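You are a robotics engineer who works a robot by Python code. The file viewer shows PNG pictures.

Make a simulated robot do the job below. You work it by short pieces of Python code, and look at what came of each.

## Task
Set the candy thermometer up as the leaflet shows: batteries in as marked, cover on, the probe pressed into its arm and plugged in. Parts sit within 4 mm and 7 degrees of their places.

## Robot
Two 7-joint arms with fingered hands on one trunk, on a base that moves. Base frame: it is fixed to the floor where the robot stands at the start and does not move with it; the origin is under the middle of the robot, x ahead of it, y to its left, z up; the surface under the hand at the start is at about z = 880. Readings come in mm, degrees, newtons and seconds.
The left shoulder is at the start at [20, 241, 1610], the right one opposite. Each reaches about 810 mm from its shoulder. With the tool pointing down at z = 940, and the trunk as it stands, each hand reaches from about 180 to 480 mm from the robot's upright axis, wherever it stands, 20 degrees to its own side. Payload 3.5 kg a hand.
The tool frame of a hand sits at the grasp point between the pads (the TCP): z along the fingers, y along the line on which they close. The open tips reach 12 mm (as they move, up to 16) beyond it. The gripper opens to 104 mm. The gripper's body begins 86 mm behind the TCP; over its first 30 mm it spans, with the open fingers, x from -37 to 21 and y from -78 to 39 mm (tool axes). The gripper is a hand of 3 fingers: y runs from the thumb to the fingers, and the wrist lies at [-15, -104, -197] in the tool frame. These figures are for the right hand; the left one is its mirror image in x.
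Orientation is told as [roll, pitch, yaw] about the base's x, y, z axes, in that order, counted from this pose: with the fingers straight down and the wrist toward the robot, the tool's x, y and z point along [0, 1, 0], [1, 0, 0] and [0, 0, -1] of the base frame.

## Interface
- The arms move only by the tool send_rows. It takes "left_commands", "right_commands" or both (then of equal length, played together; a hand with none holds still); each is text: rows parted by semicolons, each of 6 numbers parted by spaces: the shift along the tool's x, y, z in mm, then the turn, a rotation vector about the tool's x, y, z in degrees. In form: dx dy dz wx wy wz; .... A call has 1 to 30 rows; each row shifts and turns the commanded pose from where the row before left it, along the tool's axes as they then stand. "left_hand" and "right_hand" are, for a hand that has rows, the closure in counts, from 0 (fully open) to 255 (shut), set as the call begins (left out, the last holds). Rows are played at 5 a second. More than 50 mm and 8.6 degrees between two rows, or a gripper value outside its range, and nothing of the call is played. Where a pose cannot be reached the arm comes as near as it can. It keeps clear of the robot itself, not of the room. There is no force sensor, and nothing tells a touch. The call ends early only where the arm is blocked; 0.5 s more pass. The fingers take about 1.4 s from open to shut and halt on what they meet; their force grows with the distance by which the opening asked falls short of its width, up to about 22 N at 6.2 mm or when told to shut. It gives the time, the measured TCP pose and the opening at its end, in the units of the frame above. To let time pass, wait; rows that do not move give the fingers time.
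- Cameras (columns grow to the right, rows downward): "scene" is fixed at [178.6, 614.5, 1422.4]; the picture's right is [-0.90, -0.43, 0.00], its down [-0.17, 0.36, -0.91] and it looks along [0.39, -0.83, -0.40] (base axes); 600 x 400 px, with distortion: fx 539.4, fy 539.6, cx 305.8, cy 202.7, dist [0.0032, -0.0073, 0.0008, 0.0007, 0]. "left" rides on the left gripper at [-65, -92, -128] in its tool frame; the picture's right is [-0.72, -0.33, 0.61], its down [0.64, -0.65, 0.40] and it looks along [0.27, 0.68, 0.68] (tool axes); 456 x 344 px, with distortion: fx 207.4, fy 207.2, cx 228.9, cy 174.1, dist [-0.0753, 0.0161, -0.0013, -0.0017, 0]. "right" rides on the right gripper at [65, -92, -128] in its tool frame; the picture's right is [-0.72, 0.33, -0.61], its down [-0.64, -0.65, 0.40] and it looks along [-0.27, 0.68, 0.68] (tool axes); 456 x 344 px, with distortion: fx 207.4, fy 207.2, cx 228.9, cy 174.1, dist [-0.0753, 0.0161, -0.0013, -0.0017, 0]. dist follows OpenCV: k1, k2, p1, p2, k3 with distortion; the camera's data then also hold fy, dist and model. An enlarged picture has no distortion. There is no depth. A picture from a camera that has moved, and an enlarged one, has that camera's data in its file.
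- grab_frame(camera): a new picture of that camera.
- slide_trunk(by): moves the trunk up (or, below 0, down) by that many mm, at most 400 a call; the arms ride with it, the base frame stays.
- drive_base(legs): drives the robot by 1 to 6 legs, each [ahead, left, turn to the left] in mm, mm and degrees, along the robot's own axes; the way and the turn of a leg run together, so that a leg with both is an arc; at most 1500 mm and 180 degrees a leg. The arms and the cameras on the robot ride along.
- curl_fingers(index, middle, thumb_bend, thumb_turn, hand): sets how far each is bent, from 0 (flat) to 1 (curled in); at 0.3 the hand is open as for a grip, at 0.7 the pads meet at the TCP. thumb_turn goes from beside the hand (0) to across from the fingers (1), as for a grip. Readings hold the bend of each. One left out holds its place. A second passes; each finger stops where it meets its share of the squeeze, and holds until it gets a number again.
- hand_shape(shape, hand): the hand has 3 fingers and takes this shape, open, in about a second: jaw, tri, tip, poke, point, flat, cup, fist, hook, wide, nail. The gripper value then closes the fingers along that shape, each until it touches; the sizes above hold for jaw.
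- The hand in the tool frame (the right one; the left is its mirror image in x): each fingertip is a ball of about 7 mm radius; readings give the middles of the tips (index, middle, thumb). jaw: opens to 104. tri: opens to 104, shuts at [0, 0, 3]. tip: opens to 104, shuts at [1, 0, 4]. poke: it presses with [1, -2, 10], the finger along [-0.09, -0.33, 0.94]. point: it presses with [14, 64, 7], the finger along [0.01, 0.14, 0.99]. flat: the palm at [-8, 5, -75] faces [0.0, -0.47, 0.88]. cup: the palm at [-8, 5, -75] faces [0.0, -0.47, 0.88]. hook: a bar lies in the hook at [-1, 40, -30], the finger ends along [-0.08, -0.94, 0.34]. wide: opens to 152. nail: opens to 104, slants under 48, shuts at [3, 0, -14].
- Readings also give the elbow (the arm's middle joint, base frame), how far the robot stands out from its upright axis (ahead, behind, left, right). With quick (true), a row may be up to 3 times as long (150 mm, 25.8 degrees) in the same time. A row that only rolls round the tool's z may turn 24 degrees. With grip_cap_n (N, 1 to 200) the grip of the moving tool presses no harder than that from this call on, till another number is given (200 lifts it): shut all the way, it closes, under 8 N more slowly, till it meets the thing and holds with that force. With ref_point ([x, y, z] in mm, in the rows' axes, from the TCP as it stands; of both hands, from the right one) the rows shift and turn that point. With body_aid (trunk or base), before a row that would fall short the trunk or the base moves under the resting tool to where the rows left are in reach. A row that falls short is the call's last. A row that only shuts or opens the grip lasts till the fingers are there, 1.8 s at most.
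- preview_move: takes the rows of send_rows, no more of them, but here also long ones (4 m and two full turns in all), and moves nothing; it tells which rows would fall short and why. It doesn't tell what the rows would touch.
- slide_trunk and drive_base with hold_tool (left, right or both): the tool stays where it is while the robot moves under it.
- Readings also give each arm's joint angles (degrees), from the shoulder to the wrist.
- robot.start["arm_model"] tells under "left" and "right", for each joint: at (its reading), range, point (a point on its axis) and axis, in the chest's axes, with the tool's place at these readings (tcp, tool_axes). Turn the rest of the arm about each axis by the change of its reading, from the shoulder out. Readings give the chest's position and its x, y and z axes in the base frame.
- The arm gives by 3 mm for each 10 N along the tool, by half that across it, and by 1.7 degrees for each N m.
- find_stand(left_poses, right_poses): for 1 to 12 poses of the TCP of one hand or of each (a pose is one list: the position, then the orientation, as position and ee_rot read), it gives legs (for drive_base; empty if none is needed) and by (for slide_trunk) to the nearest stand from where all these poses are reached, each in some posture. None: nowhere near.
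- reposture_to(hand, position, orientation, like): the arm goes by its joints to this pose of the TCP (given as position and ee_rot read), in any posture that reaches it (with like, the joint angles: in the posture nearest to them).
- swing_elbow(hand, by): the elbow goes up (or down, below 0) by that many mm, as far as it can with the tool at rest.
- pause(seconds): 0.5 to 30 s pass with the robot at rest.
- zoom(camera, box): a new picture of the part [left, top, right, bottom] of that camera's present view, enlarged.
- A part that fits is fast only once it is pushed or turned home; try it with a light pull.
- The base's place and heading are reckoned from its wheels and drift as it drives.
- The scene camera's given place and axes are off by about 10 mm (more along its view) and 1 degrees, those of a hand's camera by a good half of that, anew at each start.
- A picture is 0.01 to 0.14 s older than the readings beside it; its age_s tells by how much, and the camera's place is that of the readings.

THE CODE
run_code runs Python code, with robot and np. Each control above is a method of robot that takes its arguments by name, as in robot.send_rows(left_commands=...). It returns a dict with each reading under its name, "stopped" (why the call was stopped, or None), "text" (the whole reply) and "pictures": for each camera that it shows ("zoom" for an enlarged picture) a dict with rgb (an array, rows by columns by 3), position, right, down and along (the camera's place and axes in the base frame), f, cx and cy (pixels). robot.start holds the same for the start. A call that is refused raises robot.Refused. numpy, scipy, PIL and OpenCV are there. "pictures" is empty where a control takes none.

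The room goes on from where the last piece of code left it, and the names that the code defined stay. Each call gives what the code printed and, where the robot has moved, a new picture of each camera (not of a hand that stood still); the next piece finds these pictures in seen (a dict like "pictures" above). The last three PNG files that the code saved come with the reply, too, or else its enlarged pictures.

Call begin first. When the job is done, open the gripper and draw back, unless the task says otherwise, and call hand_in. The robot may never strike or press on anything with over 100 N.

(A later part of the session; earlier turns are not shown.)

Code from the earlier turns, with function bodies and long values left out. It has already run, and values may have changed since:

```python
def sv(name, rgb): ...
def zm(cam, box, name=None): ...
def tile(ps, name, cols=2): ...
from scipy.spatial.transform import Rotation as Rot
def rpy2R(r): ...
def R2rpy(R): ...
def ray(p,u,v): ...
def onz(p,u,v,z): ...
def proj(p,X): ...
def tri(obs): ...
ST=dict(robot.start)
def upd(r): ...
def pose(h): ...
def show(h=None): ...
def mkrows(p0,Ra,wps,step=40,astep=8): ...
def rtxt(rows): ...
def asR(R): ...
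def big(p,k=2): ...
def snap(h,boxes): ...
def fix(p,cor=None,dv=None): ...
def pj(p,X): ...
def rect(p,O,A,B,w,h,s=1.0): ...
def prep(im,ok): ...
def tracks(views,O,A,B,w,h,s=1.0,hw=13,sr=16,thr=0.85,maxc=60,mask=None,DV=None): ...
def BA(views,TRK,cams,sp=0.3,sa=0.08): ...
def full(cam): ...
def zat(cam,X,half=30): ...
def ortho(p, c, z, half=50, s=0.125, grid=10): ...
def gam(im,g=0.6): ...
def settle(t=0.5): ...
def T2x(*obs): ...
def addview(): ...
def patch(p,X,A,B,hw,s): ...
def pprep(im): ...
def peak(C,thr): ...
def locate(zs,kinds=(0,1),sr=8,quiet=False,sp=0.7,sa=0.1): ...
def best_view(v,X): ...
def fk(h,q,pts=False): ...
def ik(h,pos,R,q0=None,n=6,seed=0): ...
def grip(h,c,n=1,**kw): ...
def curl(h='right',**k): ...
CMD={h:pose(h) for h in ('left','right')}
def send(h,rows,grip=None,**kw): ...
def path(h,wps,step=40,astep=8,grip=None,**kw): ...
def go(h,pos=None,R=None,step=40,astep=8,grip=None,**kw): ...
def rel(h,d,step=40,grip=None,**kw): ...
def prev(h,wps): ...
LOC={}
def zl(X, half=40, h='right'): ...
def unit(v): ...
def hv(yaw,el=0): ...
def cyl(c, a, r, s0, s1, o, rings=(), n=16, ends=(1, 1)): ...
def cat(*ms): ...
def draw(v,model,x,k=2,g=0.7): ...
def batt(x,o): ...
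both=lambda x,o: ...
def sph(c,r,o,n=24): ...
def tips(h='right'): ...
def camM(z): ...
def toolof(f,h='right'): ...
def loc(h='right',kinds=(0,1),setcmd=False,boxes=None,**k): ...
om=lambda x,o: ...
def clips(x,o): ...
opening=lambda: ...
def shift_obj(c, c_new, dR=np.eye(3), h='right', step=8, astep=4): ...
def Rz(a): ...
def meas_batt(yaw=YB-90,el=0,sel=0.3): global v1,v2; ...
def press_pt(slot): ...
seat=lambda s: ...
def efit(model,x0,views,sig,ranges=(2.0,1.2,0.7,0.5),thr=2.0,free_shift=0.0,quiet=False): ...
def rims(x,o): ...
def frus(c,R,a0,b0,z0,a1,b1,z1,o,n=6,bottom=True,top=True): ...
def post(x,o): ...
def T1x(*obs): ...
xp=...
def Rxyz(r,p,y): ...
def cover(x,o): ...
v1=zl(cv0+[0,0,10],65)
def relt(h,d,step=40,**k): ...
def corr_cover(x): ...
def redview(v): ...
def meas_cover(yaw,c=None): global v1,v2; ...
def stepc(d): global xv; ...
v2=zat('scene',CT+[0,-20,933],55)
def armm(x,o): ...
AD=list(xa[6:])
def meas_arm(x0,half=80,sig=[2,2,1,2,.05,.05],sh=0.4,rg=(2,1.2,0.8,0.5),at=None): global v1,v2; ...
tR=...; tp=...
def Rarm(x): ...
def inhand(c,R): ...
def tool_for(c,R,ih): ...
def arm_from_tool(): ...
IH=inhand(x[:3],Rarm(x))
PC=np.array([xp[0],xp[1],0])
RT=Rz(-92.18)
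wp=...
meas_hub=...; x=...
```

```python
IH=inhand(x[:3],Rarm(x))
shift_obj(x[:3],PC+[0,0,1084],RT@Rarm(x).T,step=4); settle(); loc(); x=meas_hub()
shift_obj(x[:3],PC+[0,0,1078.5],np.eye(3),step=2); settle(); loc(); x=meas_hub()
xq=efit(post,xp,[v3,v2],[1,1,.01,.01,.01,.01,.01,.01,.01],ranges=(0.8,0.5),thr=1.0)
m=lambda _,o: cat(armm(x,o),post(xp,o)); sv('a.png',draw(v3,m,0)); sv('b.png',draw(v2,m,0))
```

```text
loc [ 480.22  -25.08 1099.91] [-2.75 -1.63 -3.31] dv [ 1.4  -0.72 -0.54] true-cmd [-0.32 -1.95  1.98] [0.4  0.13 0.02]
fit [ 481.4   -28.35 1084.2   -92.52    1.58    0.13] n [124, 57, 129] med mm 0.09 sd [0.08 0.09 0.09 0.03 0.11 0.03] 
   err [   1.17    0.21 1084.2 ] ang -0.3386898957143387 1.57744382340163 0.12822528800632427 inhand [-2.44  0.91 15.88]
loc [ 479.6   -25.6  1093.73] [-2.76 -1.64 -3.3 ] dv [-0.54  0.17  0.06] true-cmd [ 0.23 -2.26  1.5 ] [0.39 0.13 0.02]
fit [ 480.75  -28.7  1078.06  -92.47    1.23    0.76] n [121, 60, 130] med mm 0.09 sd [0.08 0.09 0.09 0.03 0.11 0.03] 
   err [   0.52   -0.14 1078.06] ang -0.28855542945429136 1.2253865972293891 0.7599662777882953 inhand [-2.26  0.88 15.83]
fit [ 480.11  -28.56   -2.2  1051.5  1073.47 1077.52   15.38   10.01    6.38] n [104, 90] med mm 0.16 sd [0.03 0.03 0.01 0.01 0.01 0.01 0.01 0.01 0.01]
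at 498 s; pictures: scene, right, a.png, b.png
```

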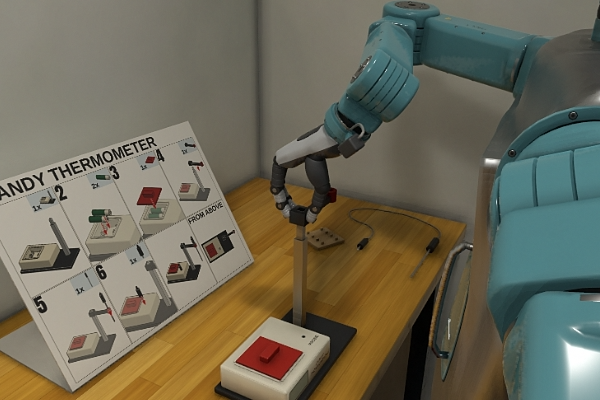

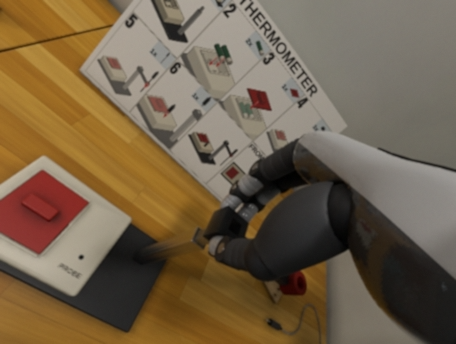

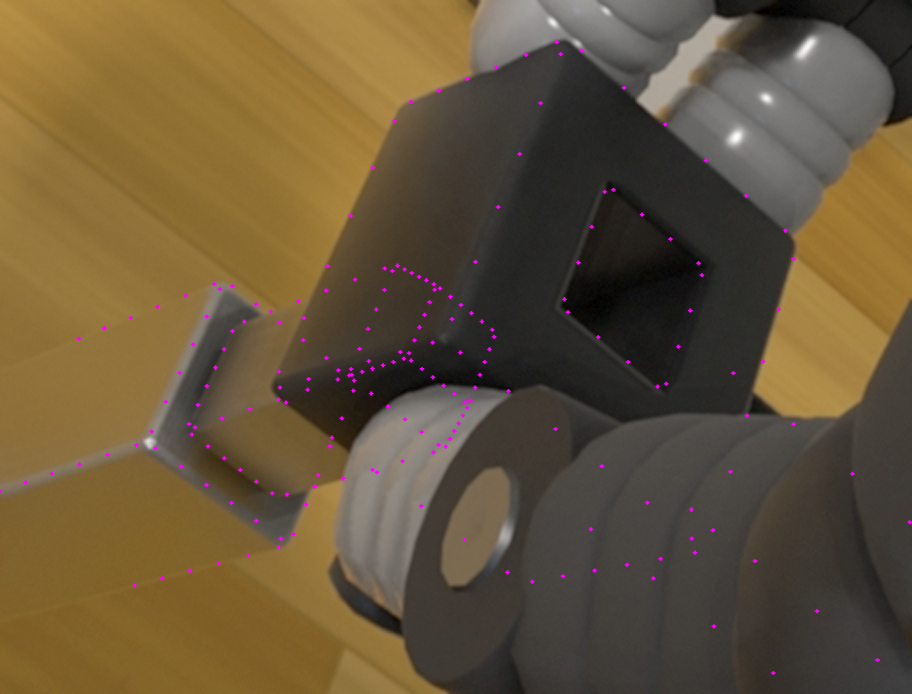

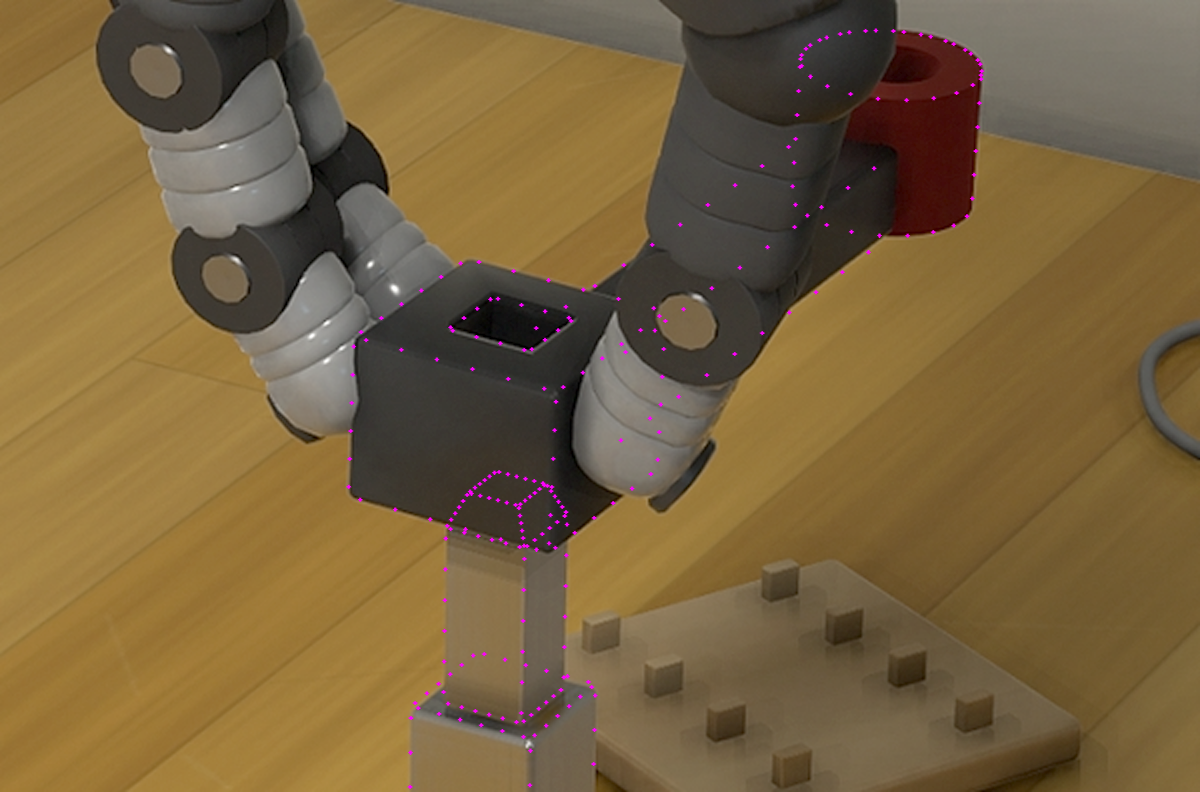

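```python
def part(Rm_,k): return Rot.from_rotvec(k*Rot.from_matrix(Rm_).as_rotvec()).as_matrix()
IH=inhand(x[:3],Rarm(x))
shift_obj(x[:3],PC+[0,0,1075],part(RT@Rarm(x).T,0.7),step=1.5); settle(); loc(); x=meas_hub()
lag0=(LOC['right']['tp']-CMD['right'][0])[2]
for i in range(6):
    IH=inhand(x[:3],Rarm(x))
    rel('right',[0,0,-3.5],step=1.2); settle(); loc(); x=meas_hub()
    if (LOC['right']['tp']-CMD['right'][0])[2]-lag0>2.5: break
m=lambda _,o: cat(armm(x,o),post(xp,o)); sv('a.png',draw(v3,m,0)); sv('b.png',draw(v2,m,0))
```

```text
loc [ 478.97  -25.42 1090.81] [-3.54 -0.81 -3.27] dv [-0.44  0.1   0.31] true-cmd [-0.1  -2.34  1.64] [ 0.15  0.12 -0.17]
fit [ 479.94  -28.81 1075.1   -92.47    0.28   -0.04] n [116, 60, 122] med mm 0.09 sd [0.08 0.1  0.09 0.03 0.11 0.03] 
   err [  -0.29   -0.25 1075.1 ] ang -0.29327978179605907 0.27588332230242385 -0.035726221550618165 inhand [-2.35  0.93 15.9 ]
loc [ 479.11  -24.95 1086.92] [-3.57 -0.8  -3.27] dv [-0.27 -0.07  0.  ] true-cmd [ 0.03 -1.87  1.26] [ 0.12  0.13 -0.17]
fit [ 480.21  -28.64 1071.23  -92.24    0.55   -0.84] n [118, 57, 139] med mm 0.09 sd [0.08 0.1  0.09 0.03 0.11 0.03] 
   err [  -0.01   -0.08 1071.23] ang -0.06466047648750362 0.5452692663285501 -0.8424652250579808 inhand [-2.64  1.09 15.9 ]
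loc [ 479.21  -25.23 1083.77] [-3.56 -0.79 -3.28] dv [-0.05  0.63 -0.11] true-cmd [ 0.13 -2.15  1.61] [ 0.14  0.14 -0.18]
fit [ 480.36  -28.81 1067.95  -92.36    0.52   -0.11] n [118, 62, 127] med mm 0.1 sd [0.08 0.1  0.09 0.03 0.11 0.03] 
   err [   0.13   -0.25 1067.95] ang -0.1837818933703943 0.5192470780838255 -0.11364455776446607 inhand [-2.52  1.13 16.03]
loc [ 479.2   -25.17 1079.62] [-3.56 -0.79 -3.27] dv [-0.06  0.58 -0.26] true-cmd [ 0.13 -2.09  0.96] [ 0.14  0.14 -0.17]
fit [ 480.44  -28.84 1063.65  -92.14    0.45    0.16] n [119, 63, 132] med mm 0.11 sd [0.08 0.1  0.1  0.03 0.11 0.03] 
   err [   0.21   -0.28 1063.65] ang 0.04114276497148239 0.4478185194964262 0.16161312673437148 inhand [-2.6   1.22 16.19]
loc [ 479.4   -25.26 1076.45] [-3.56 -0.8  -3.28] dv [ 0.12  0.4  -0.66] true-cmd [ 0.32 -2.19  1.29] [ 0.14  0.13 -0.18]
fit [ 480.49  -28.58 1060.71  -92.17    0.74    0.44] n [115, 69, 130] med mm 0.12 sd [0.08 0.09 0.09 0.03 0.11 0.03] 
   err [   0.26   -0.02 1060.71] ang 0.006433001653050496 0.7394890001051868 0.4412492588158984 inhand [-2.26  1.06 15.92]
loc [ 479.28  -25.13 1072.84] [-3.57 -0.79 -3.28] dv [-0.26  1.06  0.04] true-cmd [ 0.2  -2.05  1.18] [ 0.12  0.14 -0.19]
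fit [ 480.47  -28.67 1056.8   -92.14    0.68    0.14] n [113, 65, 131] med mm 0.11 sd [0.08 0.09 0.09 0.03 0.11 0.03] 
   err [   0.24   -0.11 1056.8 ] ang 0.044513079022024726 0.6759028424305853 0.13502207519167334 inhand [-2.46  1.17 16.24]
loc [ 479.13  -24.79 1070.14] [-3.59 -0.78 -3.34] dv [-0.42  0.65 -0.09] true-cmd [ 0.06 -1.71  1.98] [ 0.1   0.15 -0.25]
fit [ 480.42  -28.74 1054.19  -92.01    0.45    0.05] n [117, 59, 122] med mm 0.1 sd [0.08 0.1  0.09 0.03 0.11 0.03] 
   err [   0.19   -0.18 1054.19] ang 0.17158891652206876 0.45497817372414395 0.04875067851633498 inhand [-2.86  1.3  16.18]
at 511 s; pictures: scene, right, a.png, b.png
```

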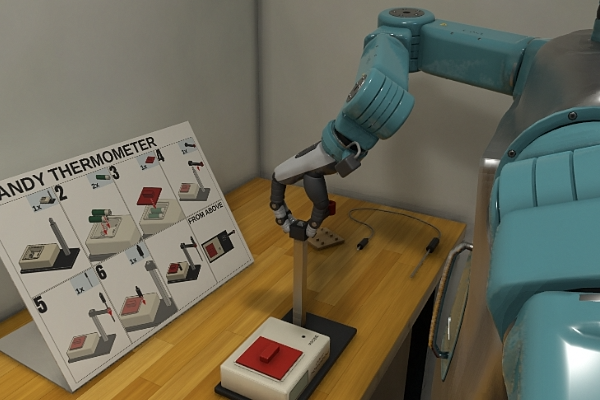

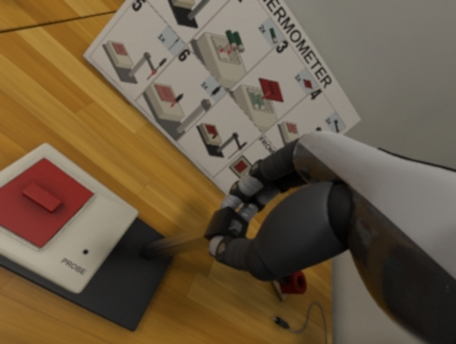

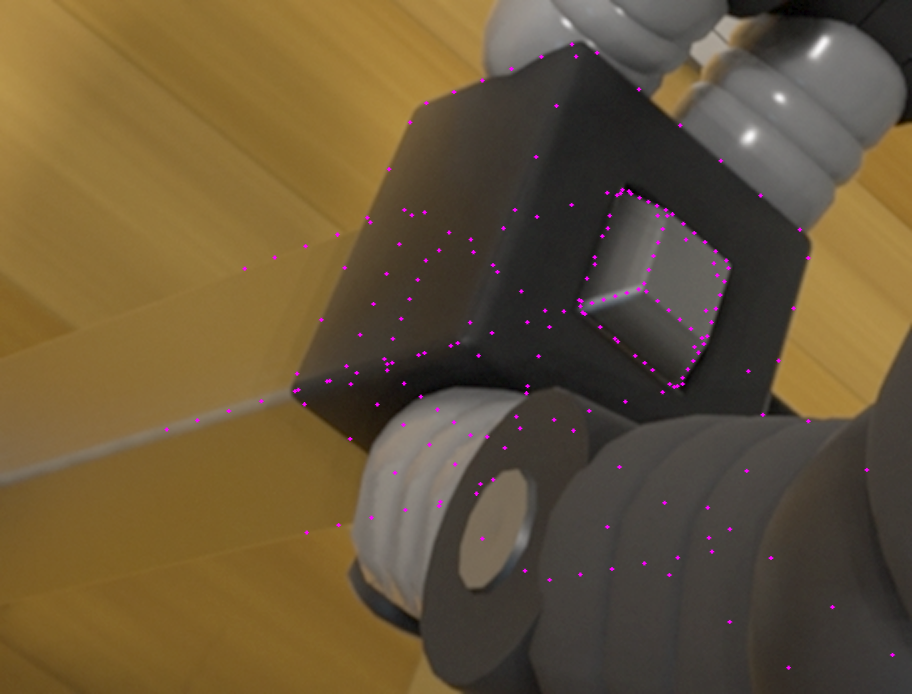

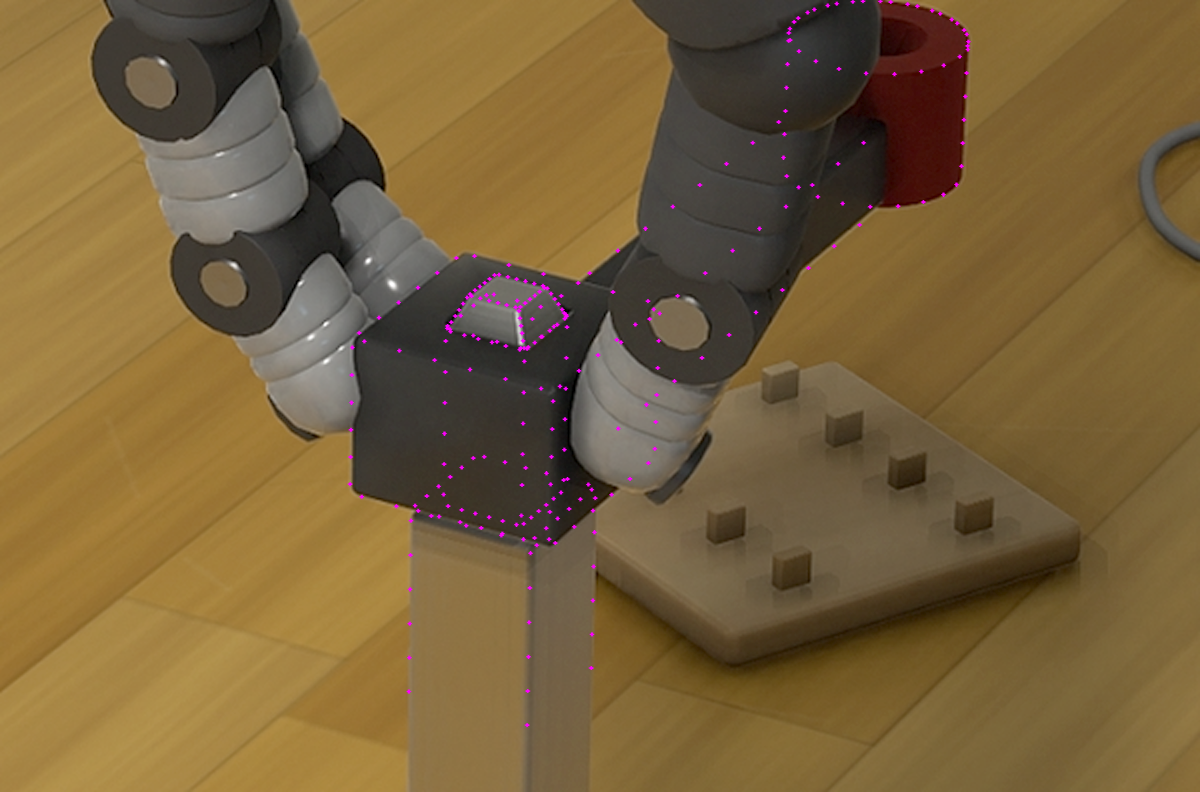

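```python
for i in range(5):
    IH=inhand(x[:3],Rarm(x))
    rel('right',[0,0,-2],step=1); settle(); loc(); x=meas_hub()
    if (LOC['right']['tp']-CMD['right'][0])[2]-lag0>5: break
m=lambda _,o: cat(armm(x,o),post(xp,o)); sv('a.png',draw(v3,m,0)); sv('b.png',draw(v2,m,0))
```

```text
loc [ 478.98  -24.93 1067.31] [-3.6  -0.8  -3.29] dv [-0.78  0.36  0.34] true-cmd [-0.09 -1.85  1.15] [ 0.09  0.13 -0.19]
fit [ 480.31  -28.66 1051.46  -92.23    0.15    0.04] n [113, 58, 127] med mm 0.07 sd [0.08 0.09 0.09 0.03 0.11 0.03] 
   err [   0.09   -0.1  1051.46] ang -0.04873390678812939 0.1535460053502703 0.03760594018139718 inhand [-2.65  1.32 16.07]
loc [ 479.01  -24.84 1066.49] [-3.56 -0.94 -3.31] dv [-0.53  0.41 -0.15] true-cmd [-0.06 -1.76  2.32] [ 0.13 -0.01 -0.21]
fit [ 480.32  -28.61 1051.02  -92.25    0.34   -0.  ] n [117, 58, 127] med mm 0.1 sd [0.08 0.09 0.09 0.03 0.11 0.03] 
   err [   0.09   -0.05 1051.02] ang -0.07389767521839019 0.3383844517148303 -0.0024438893746675993 inhand [-2.72  1.27 15.69]
loc [ 479.11  -24.9  1066.2 ] [-3.49 -1.01 -3.26] dv [-0.53  0.43 -0.16] true-cmd [ 0.04 -1.82  4.04] [ 0.19 -0.08 -0.16]
fit [ 480.35  -28.64 1050.99  -92.3     0.28    0.02] n [111, 62, 125] med mm 0.09 sd [0.08 0.09 0.09 0.03 0.11 0.03] 
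   err [   0.13   -0.08 1050.99] ang -0.11581209410334736 0.28475813383842286 0.022736005074173005 inhand [-2.73  1.18 15.43]
off by [ 0.73 -2.82  5.14] 0.3
loc [ 479.26  -24.97 1065.68] [-3.43 -1.12 -3.25] dv [0.16 0.43 0.83] true-cmd [ 0.18 -1.89  5.52] [ 0.24 -0.19 -0.15]
fit [ 480.4   -28.72 1050.87  -92.29    0.31   -0.02] n [117, 61, 120] med mm 0.1 sd [0.08 0.1  0.09 0.03 0.12 0.03] 
   err [   0.17   -0.16 1050.87] ang -0.1056124585201701 0.31344729168186225 -0.01629653923976228 inhand [-2.78  1.06 15.02]
off by [ 0.73 -2.82  6.94] 0.3
loc [ 479.37  -24.88 1065.4 ] [-3.41 -1.17 -3.27] dv [0.18 0.51 0.9 ] true-cmd [ 0.29 -1.8   7.23] [ 0.26 -0.25 -0.17]
fit [ 480.25  -28.61 1051.03  -92.19    0.33    0.05] n [122, 61, 121] med mm 0.1 sd [0.08 0.09 0.09 0.03 0.12 0.03] 
   err [   0.03   -0.05 1051.03] ang -0.008008068403853486 0.3265990901442831 0.05081478532017411 inhand [-2.81  0.8  14.58]
at 518 s; pictures: scene, right, a.png, b.png
```

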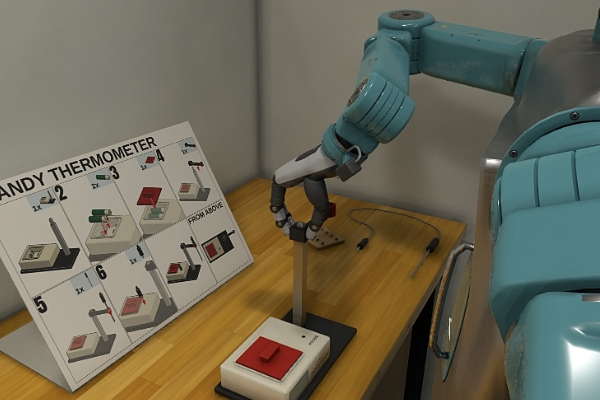

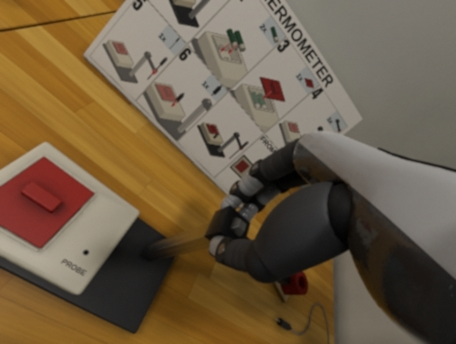

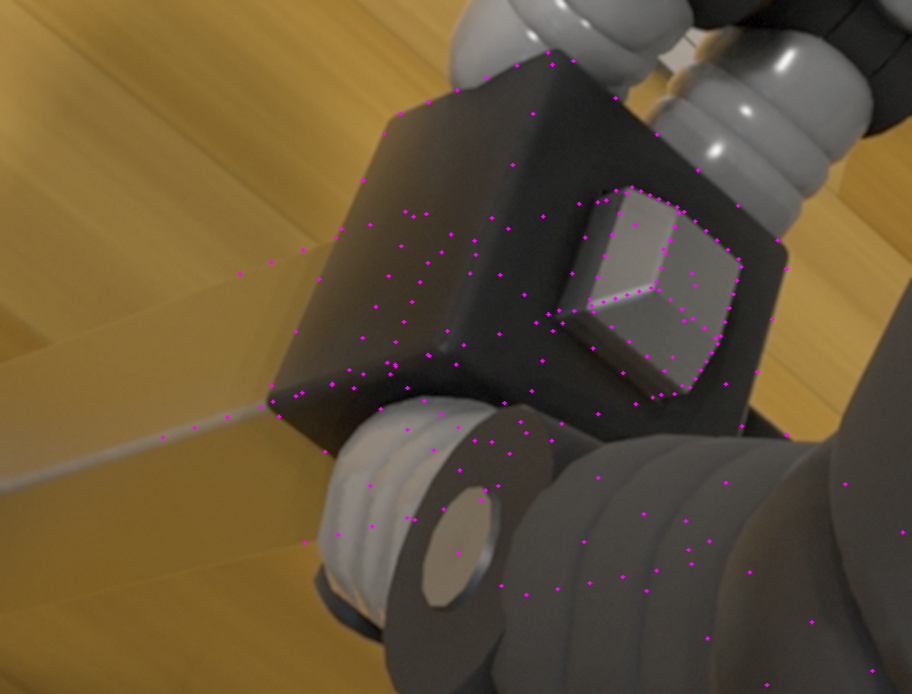

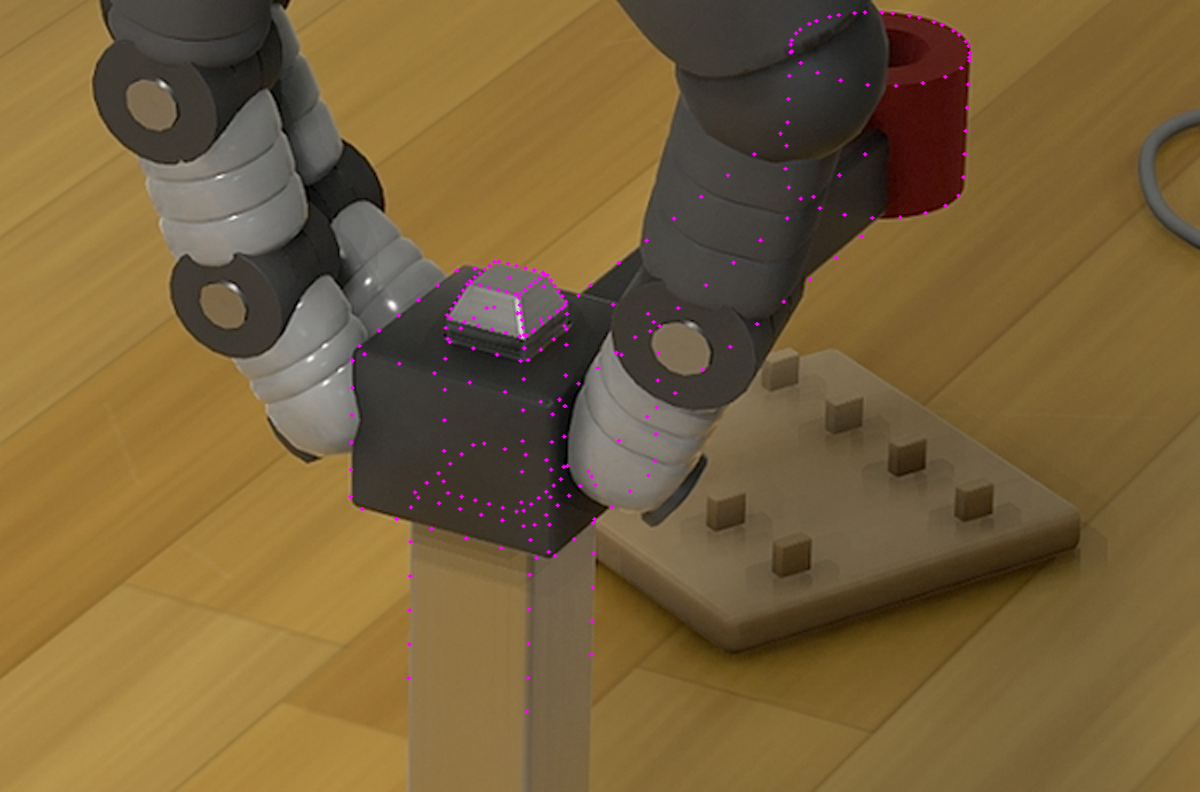

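```python
for dz in (6,1.5):
    IH=inhand(x[:3],Rarm(x)); rel('right',[0,0,dz],step=1.5); settle(); loc(); x=meas_hub()
IH=inhand(x[:3],Rarm(x)); rel('right',[0,0,-4],step=1.5); settle(); loc(); x=meas_hub()
rel('right',[0,0,2],step=1.5)
grip('right',130); rel('right',[0,0,40],step=10)
go('right',[520,-170,1140],[0,0,10],step=20); settle(); loc()
RING0=PC+hv(-92.2)*95.5+[0,0,1069]
RV=[zl(RING0+[0,45,-8],80),zl(RING0,30),zat('scene',RING0+[0,45,-8],45)]
go('right',[500,-165,1125],[0,0,45],step=20); settle(); loc(); RV+= [zl(RING0+[0,45,-8],90),zl(RING0,30)]
xA=efit(armm,np.r_[x,AD],RV,[1,1,1,1,1,1]+[.5]*8,ranges=(1.2,0.8,0.5),thr=1.0,free_shift=0.1)
tile([draw(v,armm,xA,k=1) for v in RV],'a.png',3)
```

```text
loc [ 479.3   -25.36 1066.17] [-3.59 -0.82 -3.3 ] dv [-0.09  0.3  -0.  ] true-cmd [ 0.22 -2.29  2.  ] [ 0.11  0.11 -0.2 ]
fit [ 480.31  -28.67 1051.01  -92.07    0.34    0.08] n [116, 56, 130] med mm 0.09 sd [0.08 0.09 0.09 0.03 0.11 0.03] 
   err [   0.08   -0.11 1051.01] ang 0.11317279995050455 0.3367464060451948 0.07696590593346271 inhand [-2.29  0.99 15.34]
loc [ 479.28  -25.09 1066.57] [-3.71 -0.68 -3.34] dv [ 0.17 -0.83 -0.54] true-cmd [ 0.21 -2.01  0.9 ] [-0.01  0.25 -0.24]
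fit [ 480.29  -28.51 1051.13  -92.08    0.25    0.12] n [113, 65, 125] med mm 0.09 sd [0.08 0.09 0.09 0.03 0.11 0.03] 
   err [   0.06    0.05 1051.13] ang 0.09573564499656584 0.2526996121691121 0.11765539234543144 inhand [-2.35  1.02 15.64]
off by [-0.97 -3.92  3.84] 0.3
loc [ 479.27  -25.12 1065.75] [-3.57 -0.96 -3.37] dv [-0.02  0.03 -0.13] true-cmd [ 0.2  -2.04  4.09] [ 0.12 -0.03 -0.27]
fit [ 480.15  -28.46 1051.09  -91.96    0.27    0.11] n [112, 62, 119] med mm 0.09 sd [0.08 0.1  0.09 0.03 0.11 0.03] 
   err [  -0.08    0.1  1051.09] ang 0.2204681109574267 0.27187825424056644 0.10553232500137263 inhand [-2.36  0.82 14.85]
130 50.5 [[5.9, 31.4, 3.7], [-11.3, 32.7, 4.3], [-0.1, -33.7, 2.9]] [0.51, 0.5, 0.51, 1.0]
loc [ 520.38 -171.73 1142.26] [-0.15  0.02 10.  ] dv [0.08 0.67 0.3 ] true-cmd [ 0.38 -1.73  2.26] [-0.15 -0.01 -0.  ]
loc [ 501.3  -167.86 1126.41] [ 0.18  0.18 44.85] dv [ 1.   -0.45 -0.19] true-cmd [ 1.3  -2.86  1.41] [-0.    0.26 -0.16]
fit [ 479.81  -28.15 1052.03  -92.14   -0.3     1.42   95.23   25.27   19.41
   11.1    10.99   10.99   17.04   11.13] n [139, 58, 144, 147, 59] med mm 0.07 sd [0.05 0.07 0.09 0.02 0.08 0.05 0.04 0.03 0.06 0.04 0.06 0.01 0.08 0.07]
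at 533 s; pictures: scene, right, a.png
```

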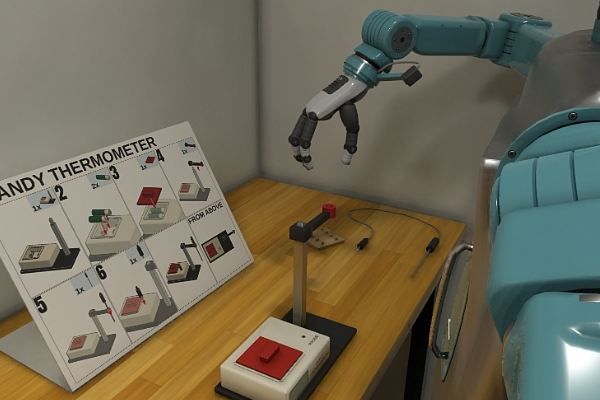

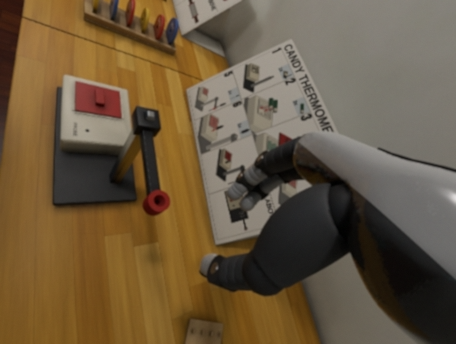

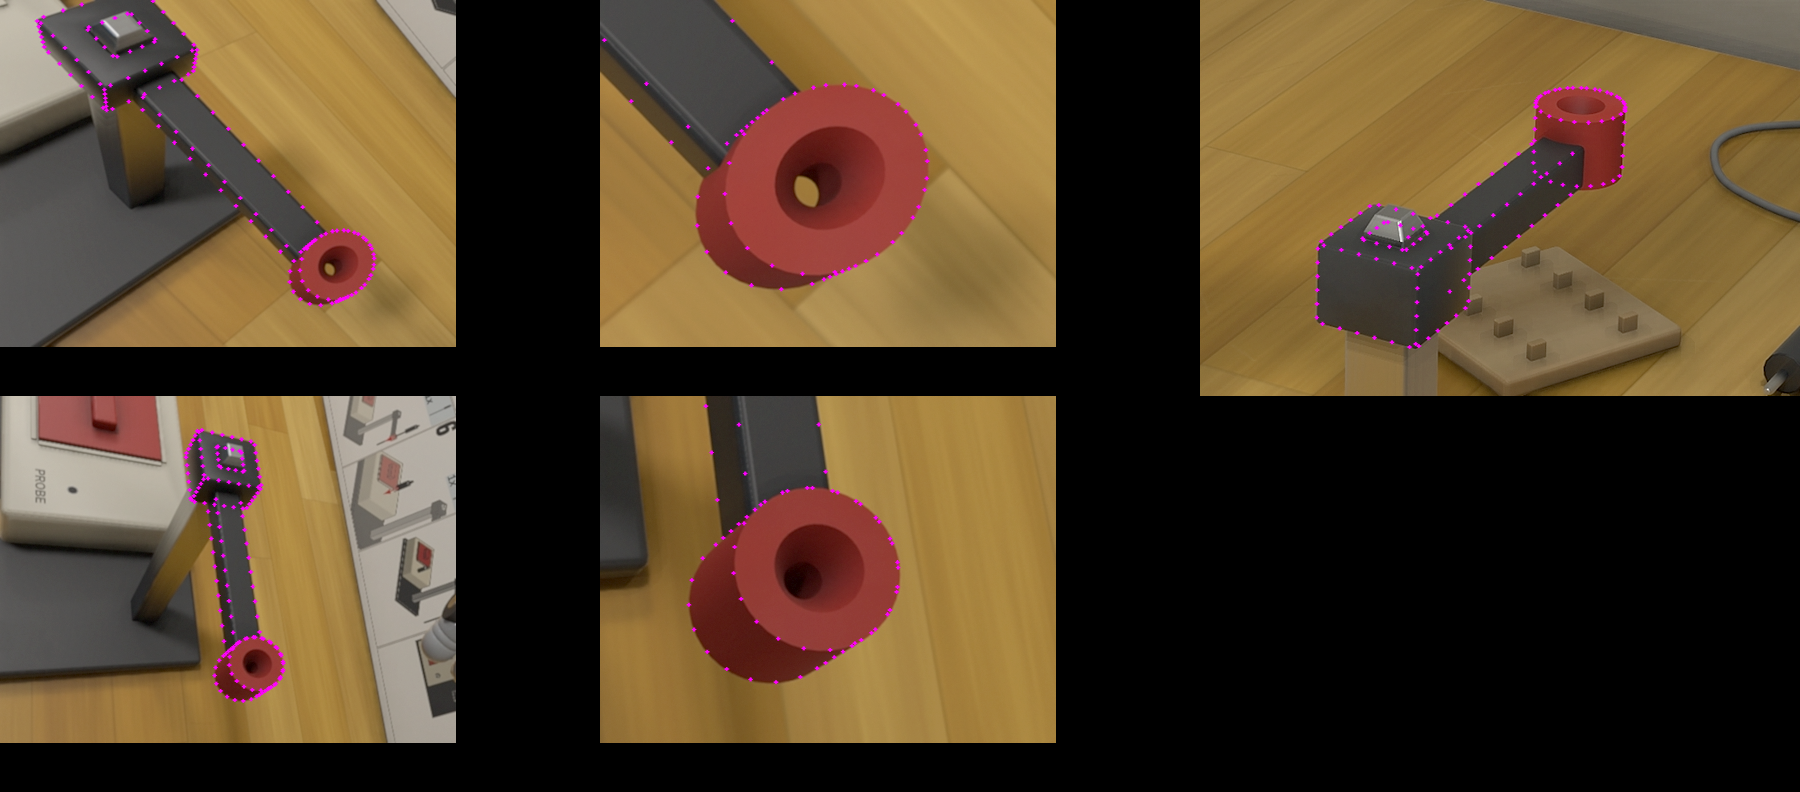

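```python
RING=xA[:3]+Rarm(xA)@[xA[6],0,xA[12]]; print('ring top',RING)
wp=[([500,-260,1125],[0,0,20]),([470,-380,1030],[0,10,0])]
if prev('right',wp):
    path('right',wp,step=30); settle(); loc(); show('right')
    PV=[zl([370,-360,888],110)]; GV=[zl([495,-345,888],45)]; f1=fix(dict(full('right')),dv=LOC['right']['dv'])
    sv('a.png',gam(big(PV[0]))); sv('b.png',gam(big(GV[0])))
    PV.append(zat('scene',[370,-350,888],35)); GV.append(zat('scene',[495,-345,888],17)); cb=zat('scene',[450,-420,885],65)
    tile([gam(PV[1]['rgb']),gam(GV[1]['rgb']),gam(cb['rgb'])],'c.png')
```

```text
ring top [ 476.33 -123.71 1066.71]
5 every row is in reach
loc [ 469.19 -382.63 1032.23] [-0.03 10.03  0.03] dv [ 0.69 -0.51  0.14] true-cmd [-0.81 -2.63  2.23] [-0.03  0.03  0.03]
right [469.8, -382.3, 1031.8] [-0.2, 10.0, 0.1] w 50.9 q [91.2, 95.4, -95.6, 121.0, 72.3, -58.8, 30.6] el [142.4, -494.7, 1285.0]
at 536 s; pictures: scene, right, a.png, b.png, c.png
```

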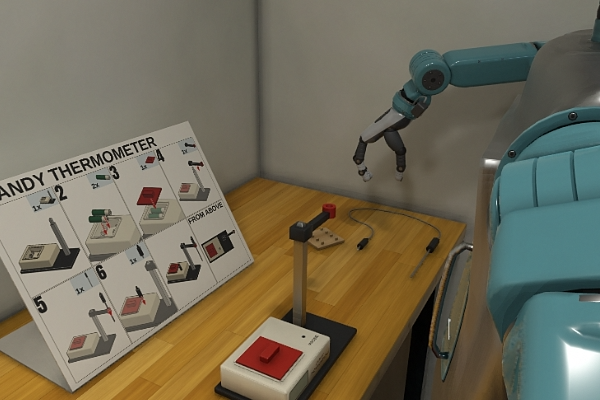

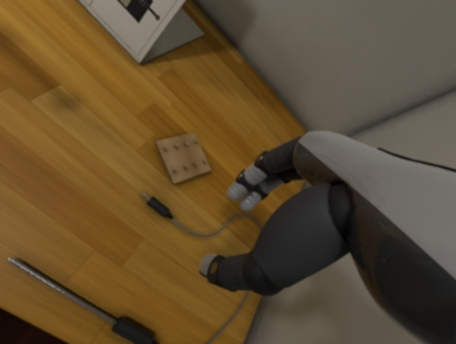

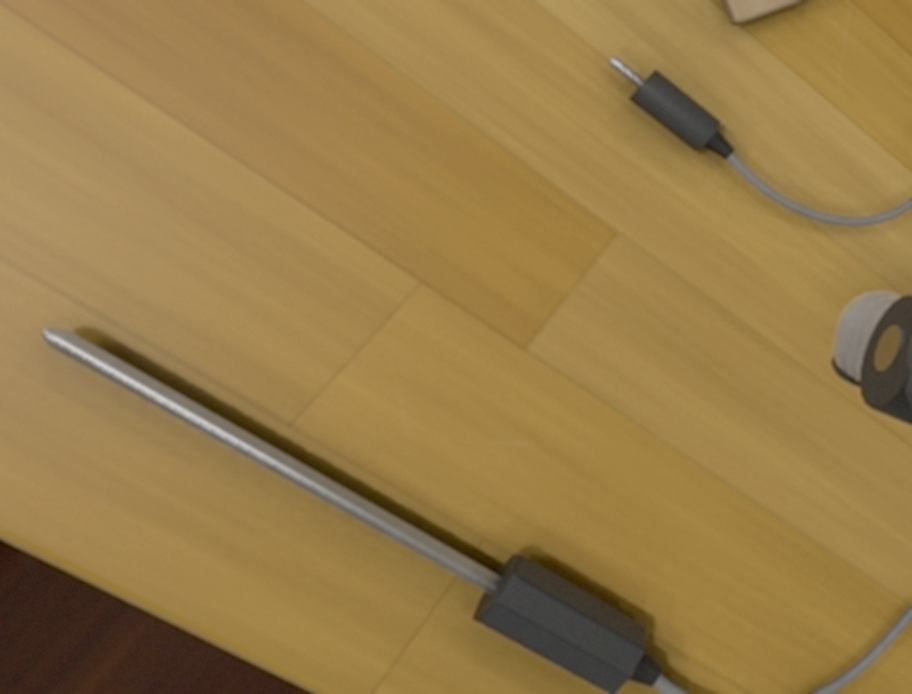

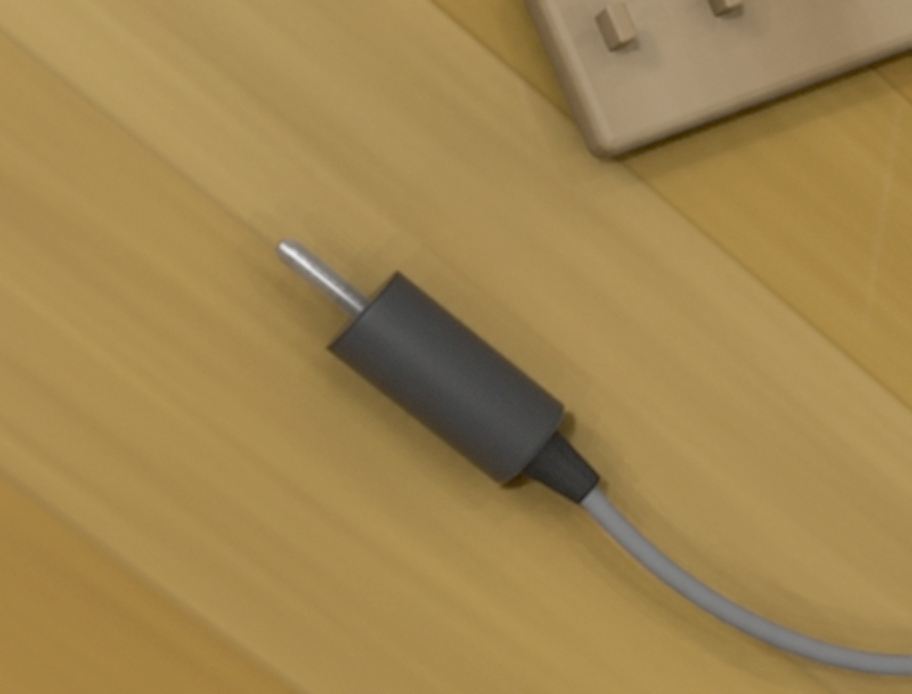

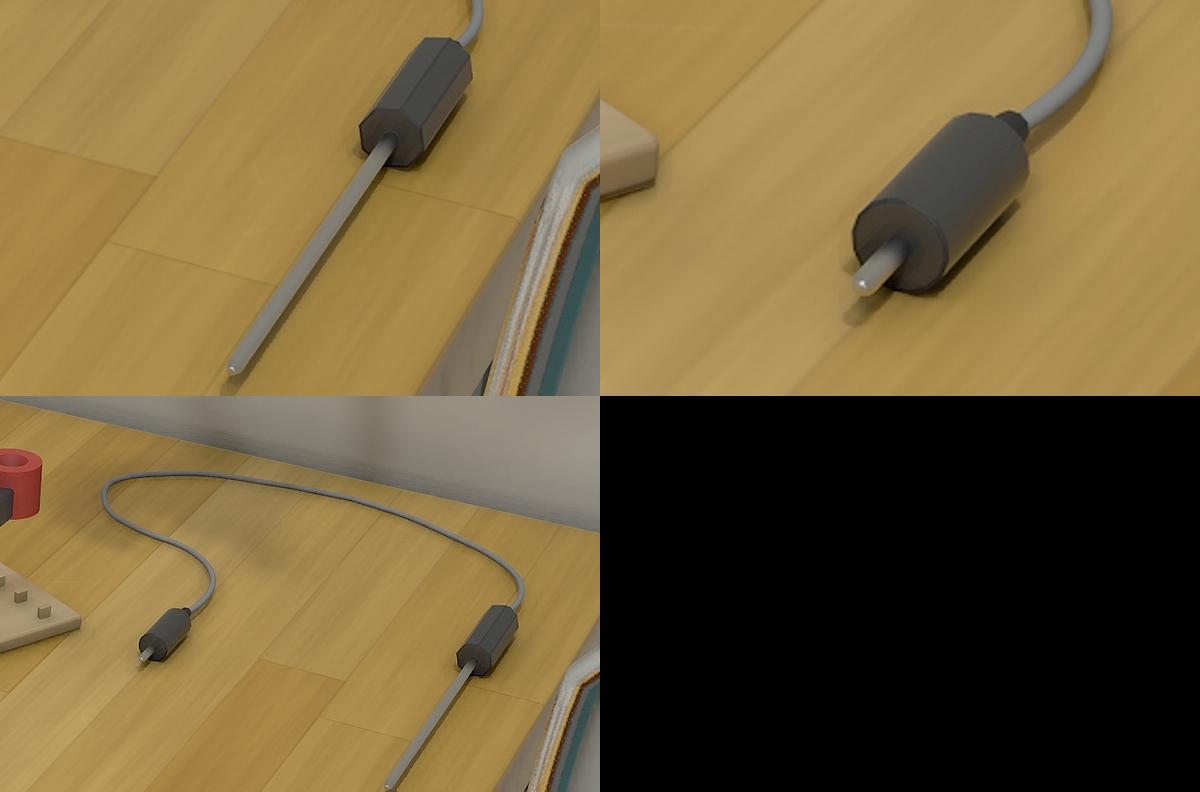

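```python
h2=lambda u:(u+.5)/2-.5
print('tip',T1x((PV[0],h2(45),h2(335)),(PV[1],232,372)))
print('front',T1x((PV[0],h2(497),h2(587)),(PV[1],391,138)))
print('rear',T1x((PV[0],h2(637),h2(665)),(PV[1],447,60)))
print('pin',T1x((GV[0],h2(282),h2(245)),(GV[1],260,289)))
print('pfront',T1x((GV[0],h2(364),h2(309)),(GV[1],300,247)))
print('prear',T1x((GV[0],h2(534),h2(447)),(GV[1],385,158)))
pts=[(516,608),(521,588),(505,568),(470,545),(420,521),(360,501),(300,488),(230,477),(170,473),(125,477),(107,490),(107,505),(125,522),(160,537),(195,553),(212,575),(208,598),(190,613)]
CB=np.array([onz(cb,u,v-396,884) for u,v in pts]); print(CB[:,:2].round(), np.linalg.norm(np.diff(CB,axis=0),axis=1).sum())
```

```text
tip (array([ 361.8, -262.3,  889.2]), [0.12, 0.12])
front (array([ 357.6, -387.2,  889.2]), [0.04, 0.04])
rear (array([ 355.6, -435.3,  888.9]), [0.29, 0.29])
pin (array([ 491.5, -318.6,  887.6]), [0.14, 0.14])
pfront (array([ 491. , -332.2,  887.6]), [0.2, 0.2])
prear (array([ 489.8, -362.1,  887.4]), [0.08, 0.08])
[[ 355. -457.]
 [ 357. -479.]
 [ 369. -497.]
 [ 391. -514.]
 [ 421. -529.]
 [ 455. -538.]
 [ 487. -538.]
 [ 524. -534.]
 [ 554. -523.]
 [ 573. -507.]
 [ 575. -488.]
 [ 568. -471.]
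 [ 553. -456.]
 [ 531. -448.]
 [ 509. -440.]
 [ 494. -421.]
 [ 487. -397.]
 [ 490. -379.]] 439.4002746055985
at 536 s; pictures: none, as the robot has not moved
```

```python
PD=[125,2.5,48,8.3]; GD=[13.6,1.75,30,6.6]
def axis(x): return unit([x[3],x[4],x[5]]) if False else hv(x[3],x[4])
def rod(c,a,D,o,n=20):   # c: middle of the handle's front face, a: toward the tip
    return cat(cyl(c,a,D[1],0,D[0]-2,o,n=n,ends=(0,0)),cyl(c,a,D[3],-D[2],0,o,n=10))
def probe(x,o): return rod(np.array(x[:3]),hv(x[3],x[4]),x[5:9] if len(x)>5 else PD,o)
def plug(x,o): return rod(np.array(x[:3]),hv(x[3],x[4]),x[5:9] if len(x)>5 else GD,o,8)
xP=efit(probe,[357.6,-387.2,889.2,88.1,0]+PD,PV,[1,1,1,1,1,.01,.5,1,1],ranges=(1.5,1,0.6),thr=1,free_shift=0.2)
xG=efit(plug,[491,-332.2,887.6,87.7,0]+GD,GV,[1,1,1,1,1,.01,.5,1,1],ranges=(1.0,0.6,0.4),thr=1,free_shift=0.2)
tile([draw(PV[0],probe,xP,k=1),draw(PV[1],probe,xP,k=1),draw(GV[0],plug,xG,k=1),draw(GV[1],plug,xG,k=1)],'a.png')
cp0=list(ST['chest position'])
for dz in (0,120):
    ST['chest position']=list(np.array(cp0)+[-dz*0.14,0,dz])
    print('trunk',dz,'pick',ik('right',np.array([355.5,-405,894]),[0,0,-2],n=2)[0][::2])
    for ph in (15,30,45,60):
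        for z in (1225,1087):
            o=ik('right',np.array([474,-125,z]),[-90,0,ph+90],n=4)[0]; print(ph,z,o[0],o[2],fk('right',o[2],True)[2][3].round())
ST['chest position']=cp0
```

```text
fit [ 357.75 -387.07  889.02   87.86    0.14  125.      2.03   48.21    8.01] n [69, 73] med mm 0.07 sd [0.12 0.23 0.26 0.02 0.06 0.01 0.02 0.13 0.03] ('shift', array([-0.05, -0.08,  0.13, -0.06]))
fit [ 491.09 -332.37  887.43   87.79    0.01   13.6     1.71   29.45    6.85] n [55, 54] med mm 0.07 sd [0.16 0.21 0.26 0.13 0.24 0.01 0.03 0.08 0.02] ('shift', array([-0.04,  0.01,  0.02, -0.04]))
trunk 0 pick (np.float64(0.0), array([ 30., 104., -87., 125., -21., -24., 112.]))
15 1225 30.5 [ 87.  94. -98. 144.  53.  11. -65.] [ 148. -493. 1282.]
15 1087 0.0 [-20.  69. -15. 137.  34.  10. -77.] [ 119. -469. 1170.]
30 1225 0.0 [ 35.  97. -45. 140.  26.  24. -35.] [ 150. -492. 1311.]
30 1087 0.0 [ 13.  81. -47. 127.  17.  29. -53.] [ 171. -485. 1222.]
45 1225 0.0 [ 26.  87. -30. 127.  -2.  43.  -7.] [ 175. -490. 1268.]
45 1087 0.0 [ 19.  75. -44. 116.  -9.  47. -25.] [ 186. -476. 1198.]
60 1225 0.0 [ 48.  77. -47. 114. -11.  63.   2.] [ 216. -479. 1236.]
60 1087 0.0 [ 37.  69. -56. 103. -16.  67. -17.] [ 225. -463. 1186.]
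trunk 120 pick (np.float64(0.0), array([-12.,  80., -47., 102., -29., -22., 112.]))
15 1225 0.0 [-15.  69. -14. 137.  26.   7. -65.] [ 113. -469. 1289.]
15 1087 0.0 [ -3.  59. -41. 113.  21.  24. -75.] [ 124. -439. 1234.]
30 1225 0.0 [ 16.  81. -44. 127.  13.  28. -44.] [ 158. -485. 1345.]
30 1087 0.0 [ 11.  63. -50. 104.   1.  39. -50.] [ 161. -449. 1253.]
45 1225 0.0 [ 24.  74. -44. 115. -10.  47. -19.] [ 178. -474. 1317.]
45 1087 0.0 [ 21.  60. -53.  93. -15.  57. -34.] [ 190. -440. 1248.]
60 1225 0.0 [ 42.  68. -57. 101. -15.  67. -13.] [ 220. -460. 1309.]
60 1087 0.0 [ 38.  55. -67.  79. -18.  75. -31.] [ 242. -422. 1251.]
at 536 s; pictures: a.png
```

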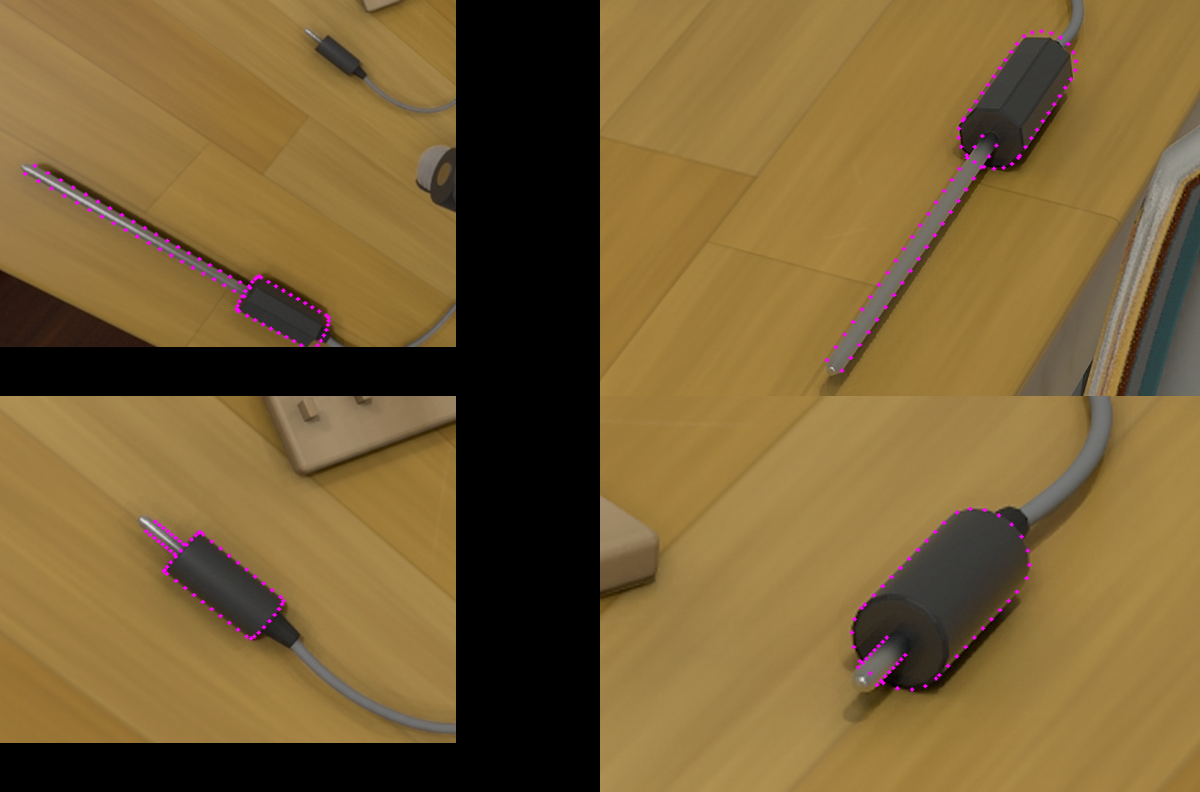

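```python
PD=[125,2.0,48,8.0]; GD=[13.6,1.72,29.6,6.85]
grip('right',170)
Rq=rpy2R([0,0,xP[3]-90]); gP=xP[:3]-hv(xP[3])*21-Rq@[-2.5,1.2,0]
wp=[(gP+[30,0,90],Rq),(gP+[0,0,30],Rq)]
if prev('right',wp+[(gP+[0,0,5],Rq)]):
    path('right',wp,step=20); settle(); loc(); show('right')
    def meas_probe(x0,sig=[2,2,2,2,2],rg=(2,1.2,0.8,0.5),sh=0.3,s=45,half=100,hs=45):
        global v1,v2
        c=np.array(x0[:3])+hv(x0[3],x0[4])*s; v1=zl(c,half); v2=zat('scene',c,hs)
        x=efit(probe,x0[:5],[v1,v2],sig,ranges=rg,thr=1.0,free_shift=sh); tp,tR=LOC['right']['tp'],LOC['right']['tR']
        print('front in hand',tR.T@(x[:3]-tp),tR.T@hv(x[3],x[4])); return x
    x=meas_probe(xP); m=lambda _,o: cat(tips()(0,o),probe(x,o)); sv('a.png',draw(v1,m,0)); sv('b.png',draw(v2,m,0))
```

```text
170 34.5 [[5.7, 24.8, 3.4], [-11.3, 24.0, 4.4], [-0.2, -25.4, 3.8]] [0.57, 0.57, 0.57, 1.0]
5 every row is in reach
loc [ 355.93 -407.15  919.03] [-0.04  0.01 -2.23] dv [-0.62 -1.47 -0.38] true-cmd [ 0.06 -1.64  0.01] [-0.04  0.01 -0.09]
right [355.8, -407.2, 918.3] [-0.1, 0.0, -2.1] w 34.6 q [93.4, 116.3, -130.5, 127.6, 32.4, -26.7, 44.6] el [25.4, -471.6, 1273.9]
fit [ 357.75 -387.52  888.74   88.76    2.12] n [66, 80] med mm 0.07 sd [0.23 0.34 0.34 0.07 0.15] ('shift', array([-0.04, -0.11, -0.03, -0.18]))
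front in hand [19.71  1.07 30.28] [ 1.   -0.02 -0.04]
at 541 s; pictures: scene, right, a.png, b.png
```

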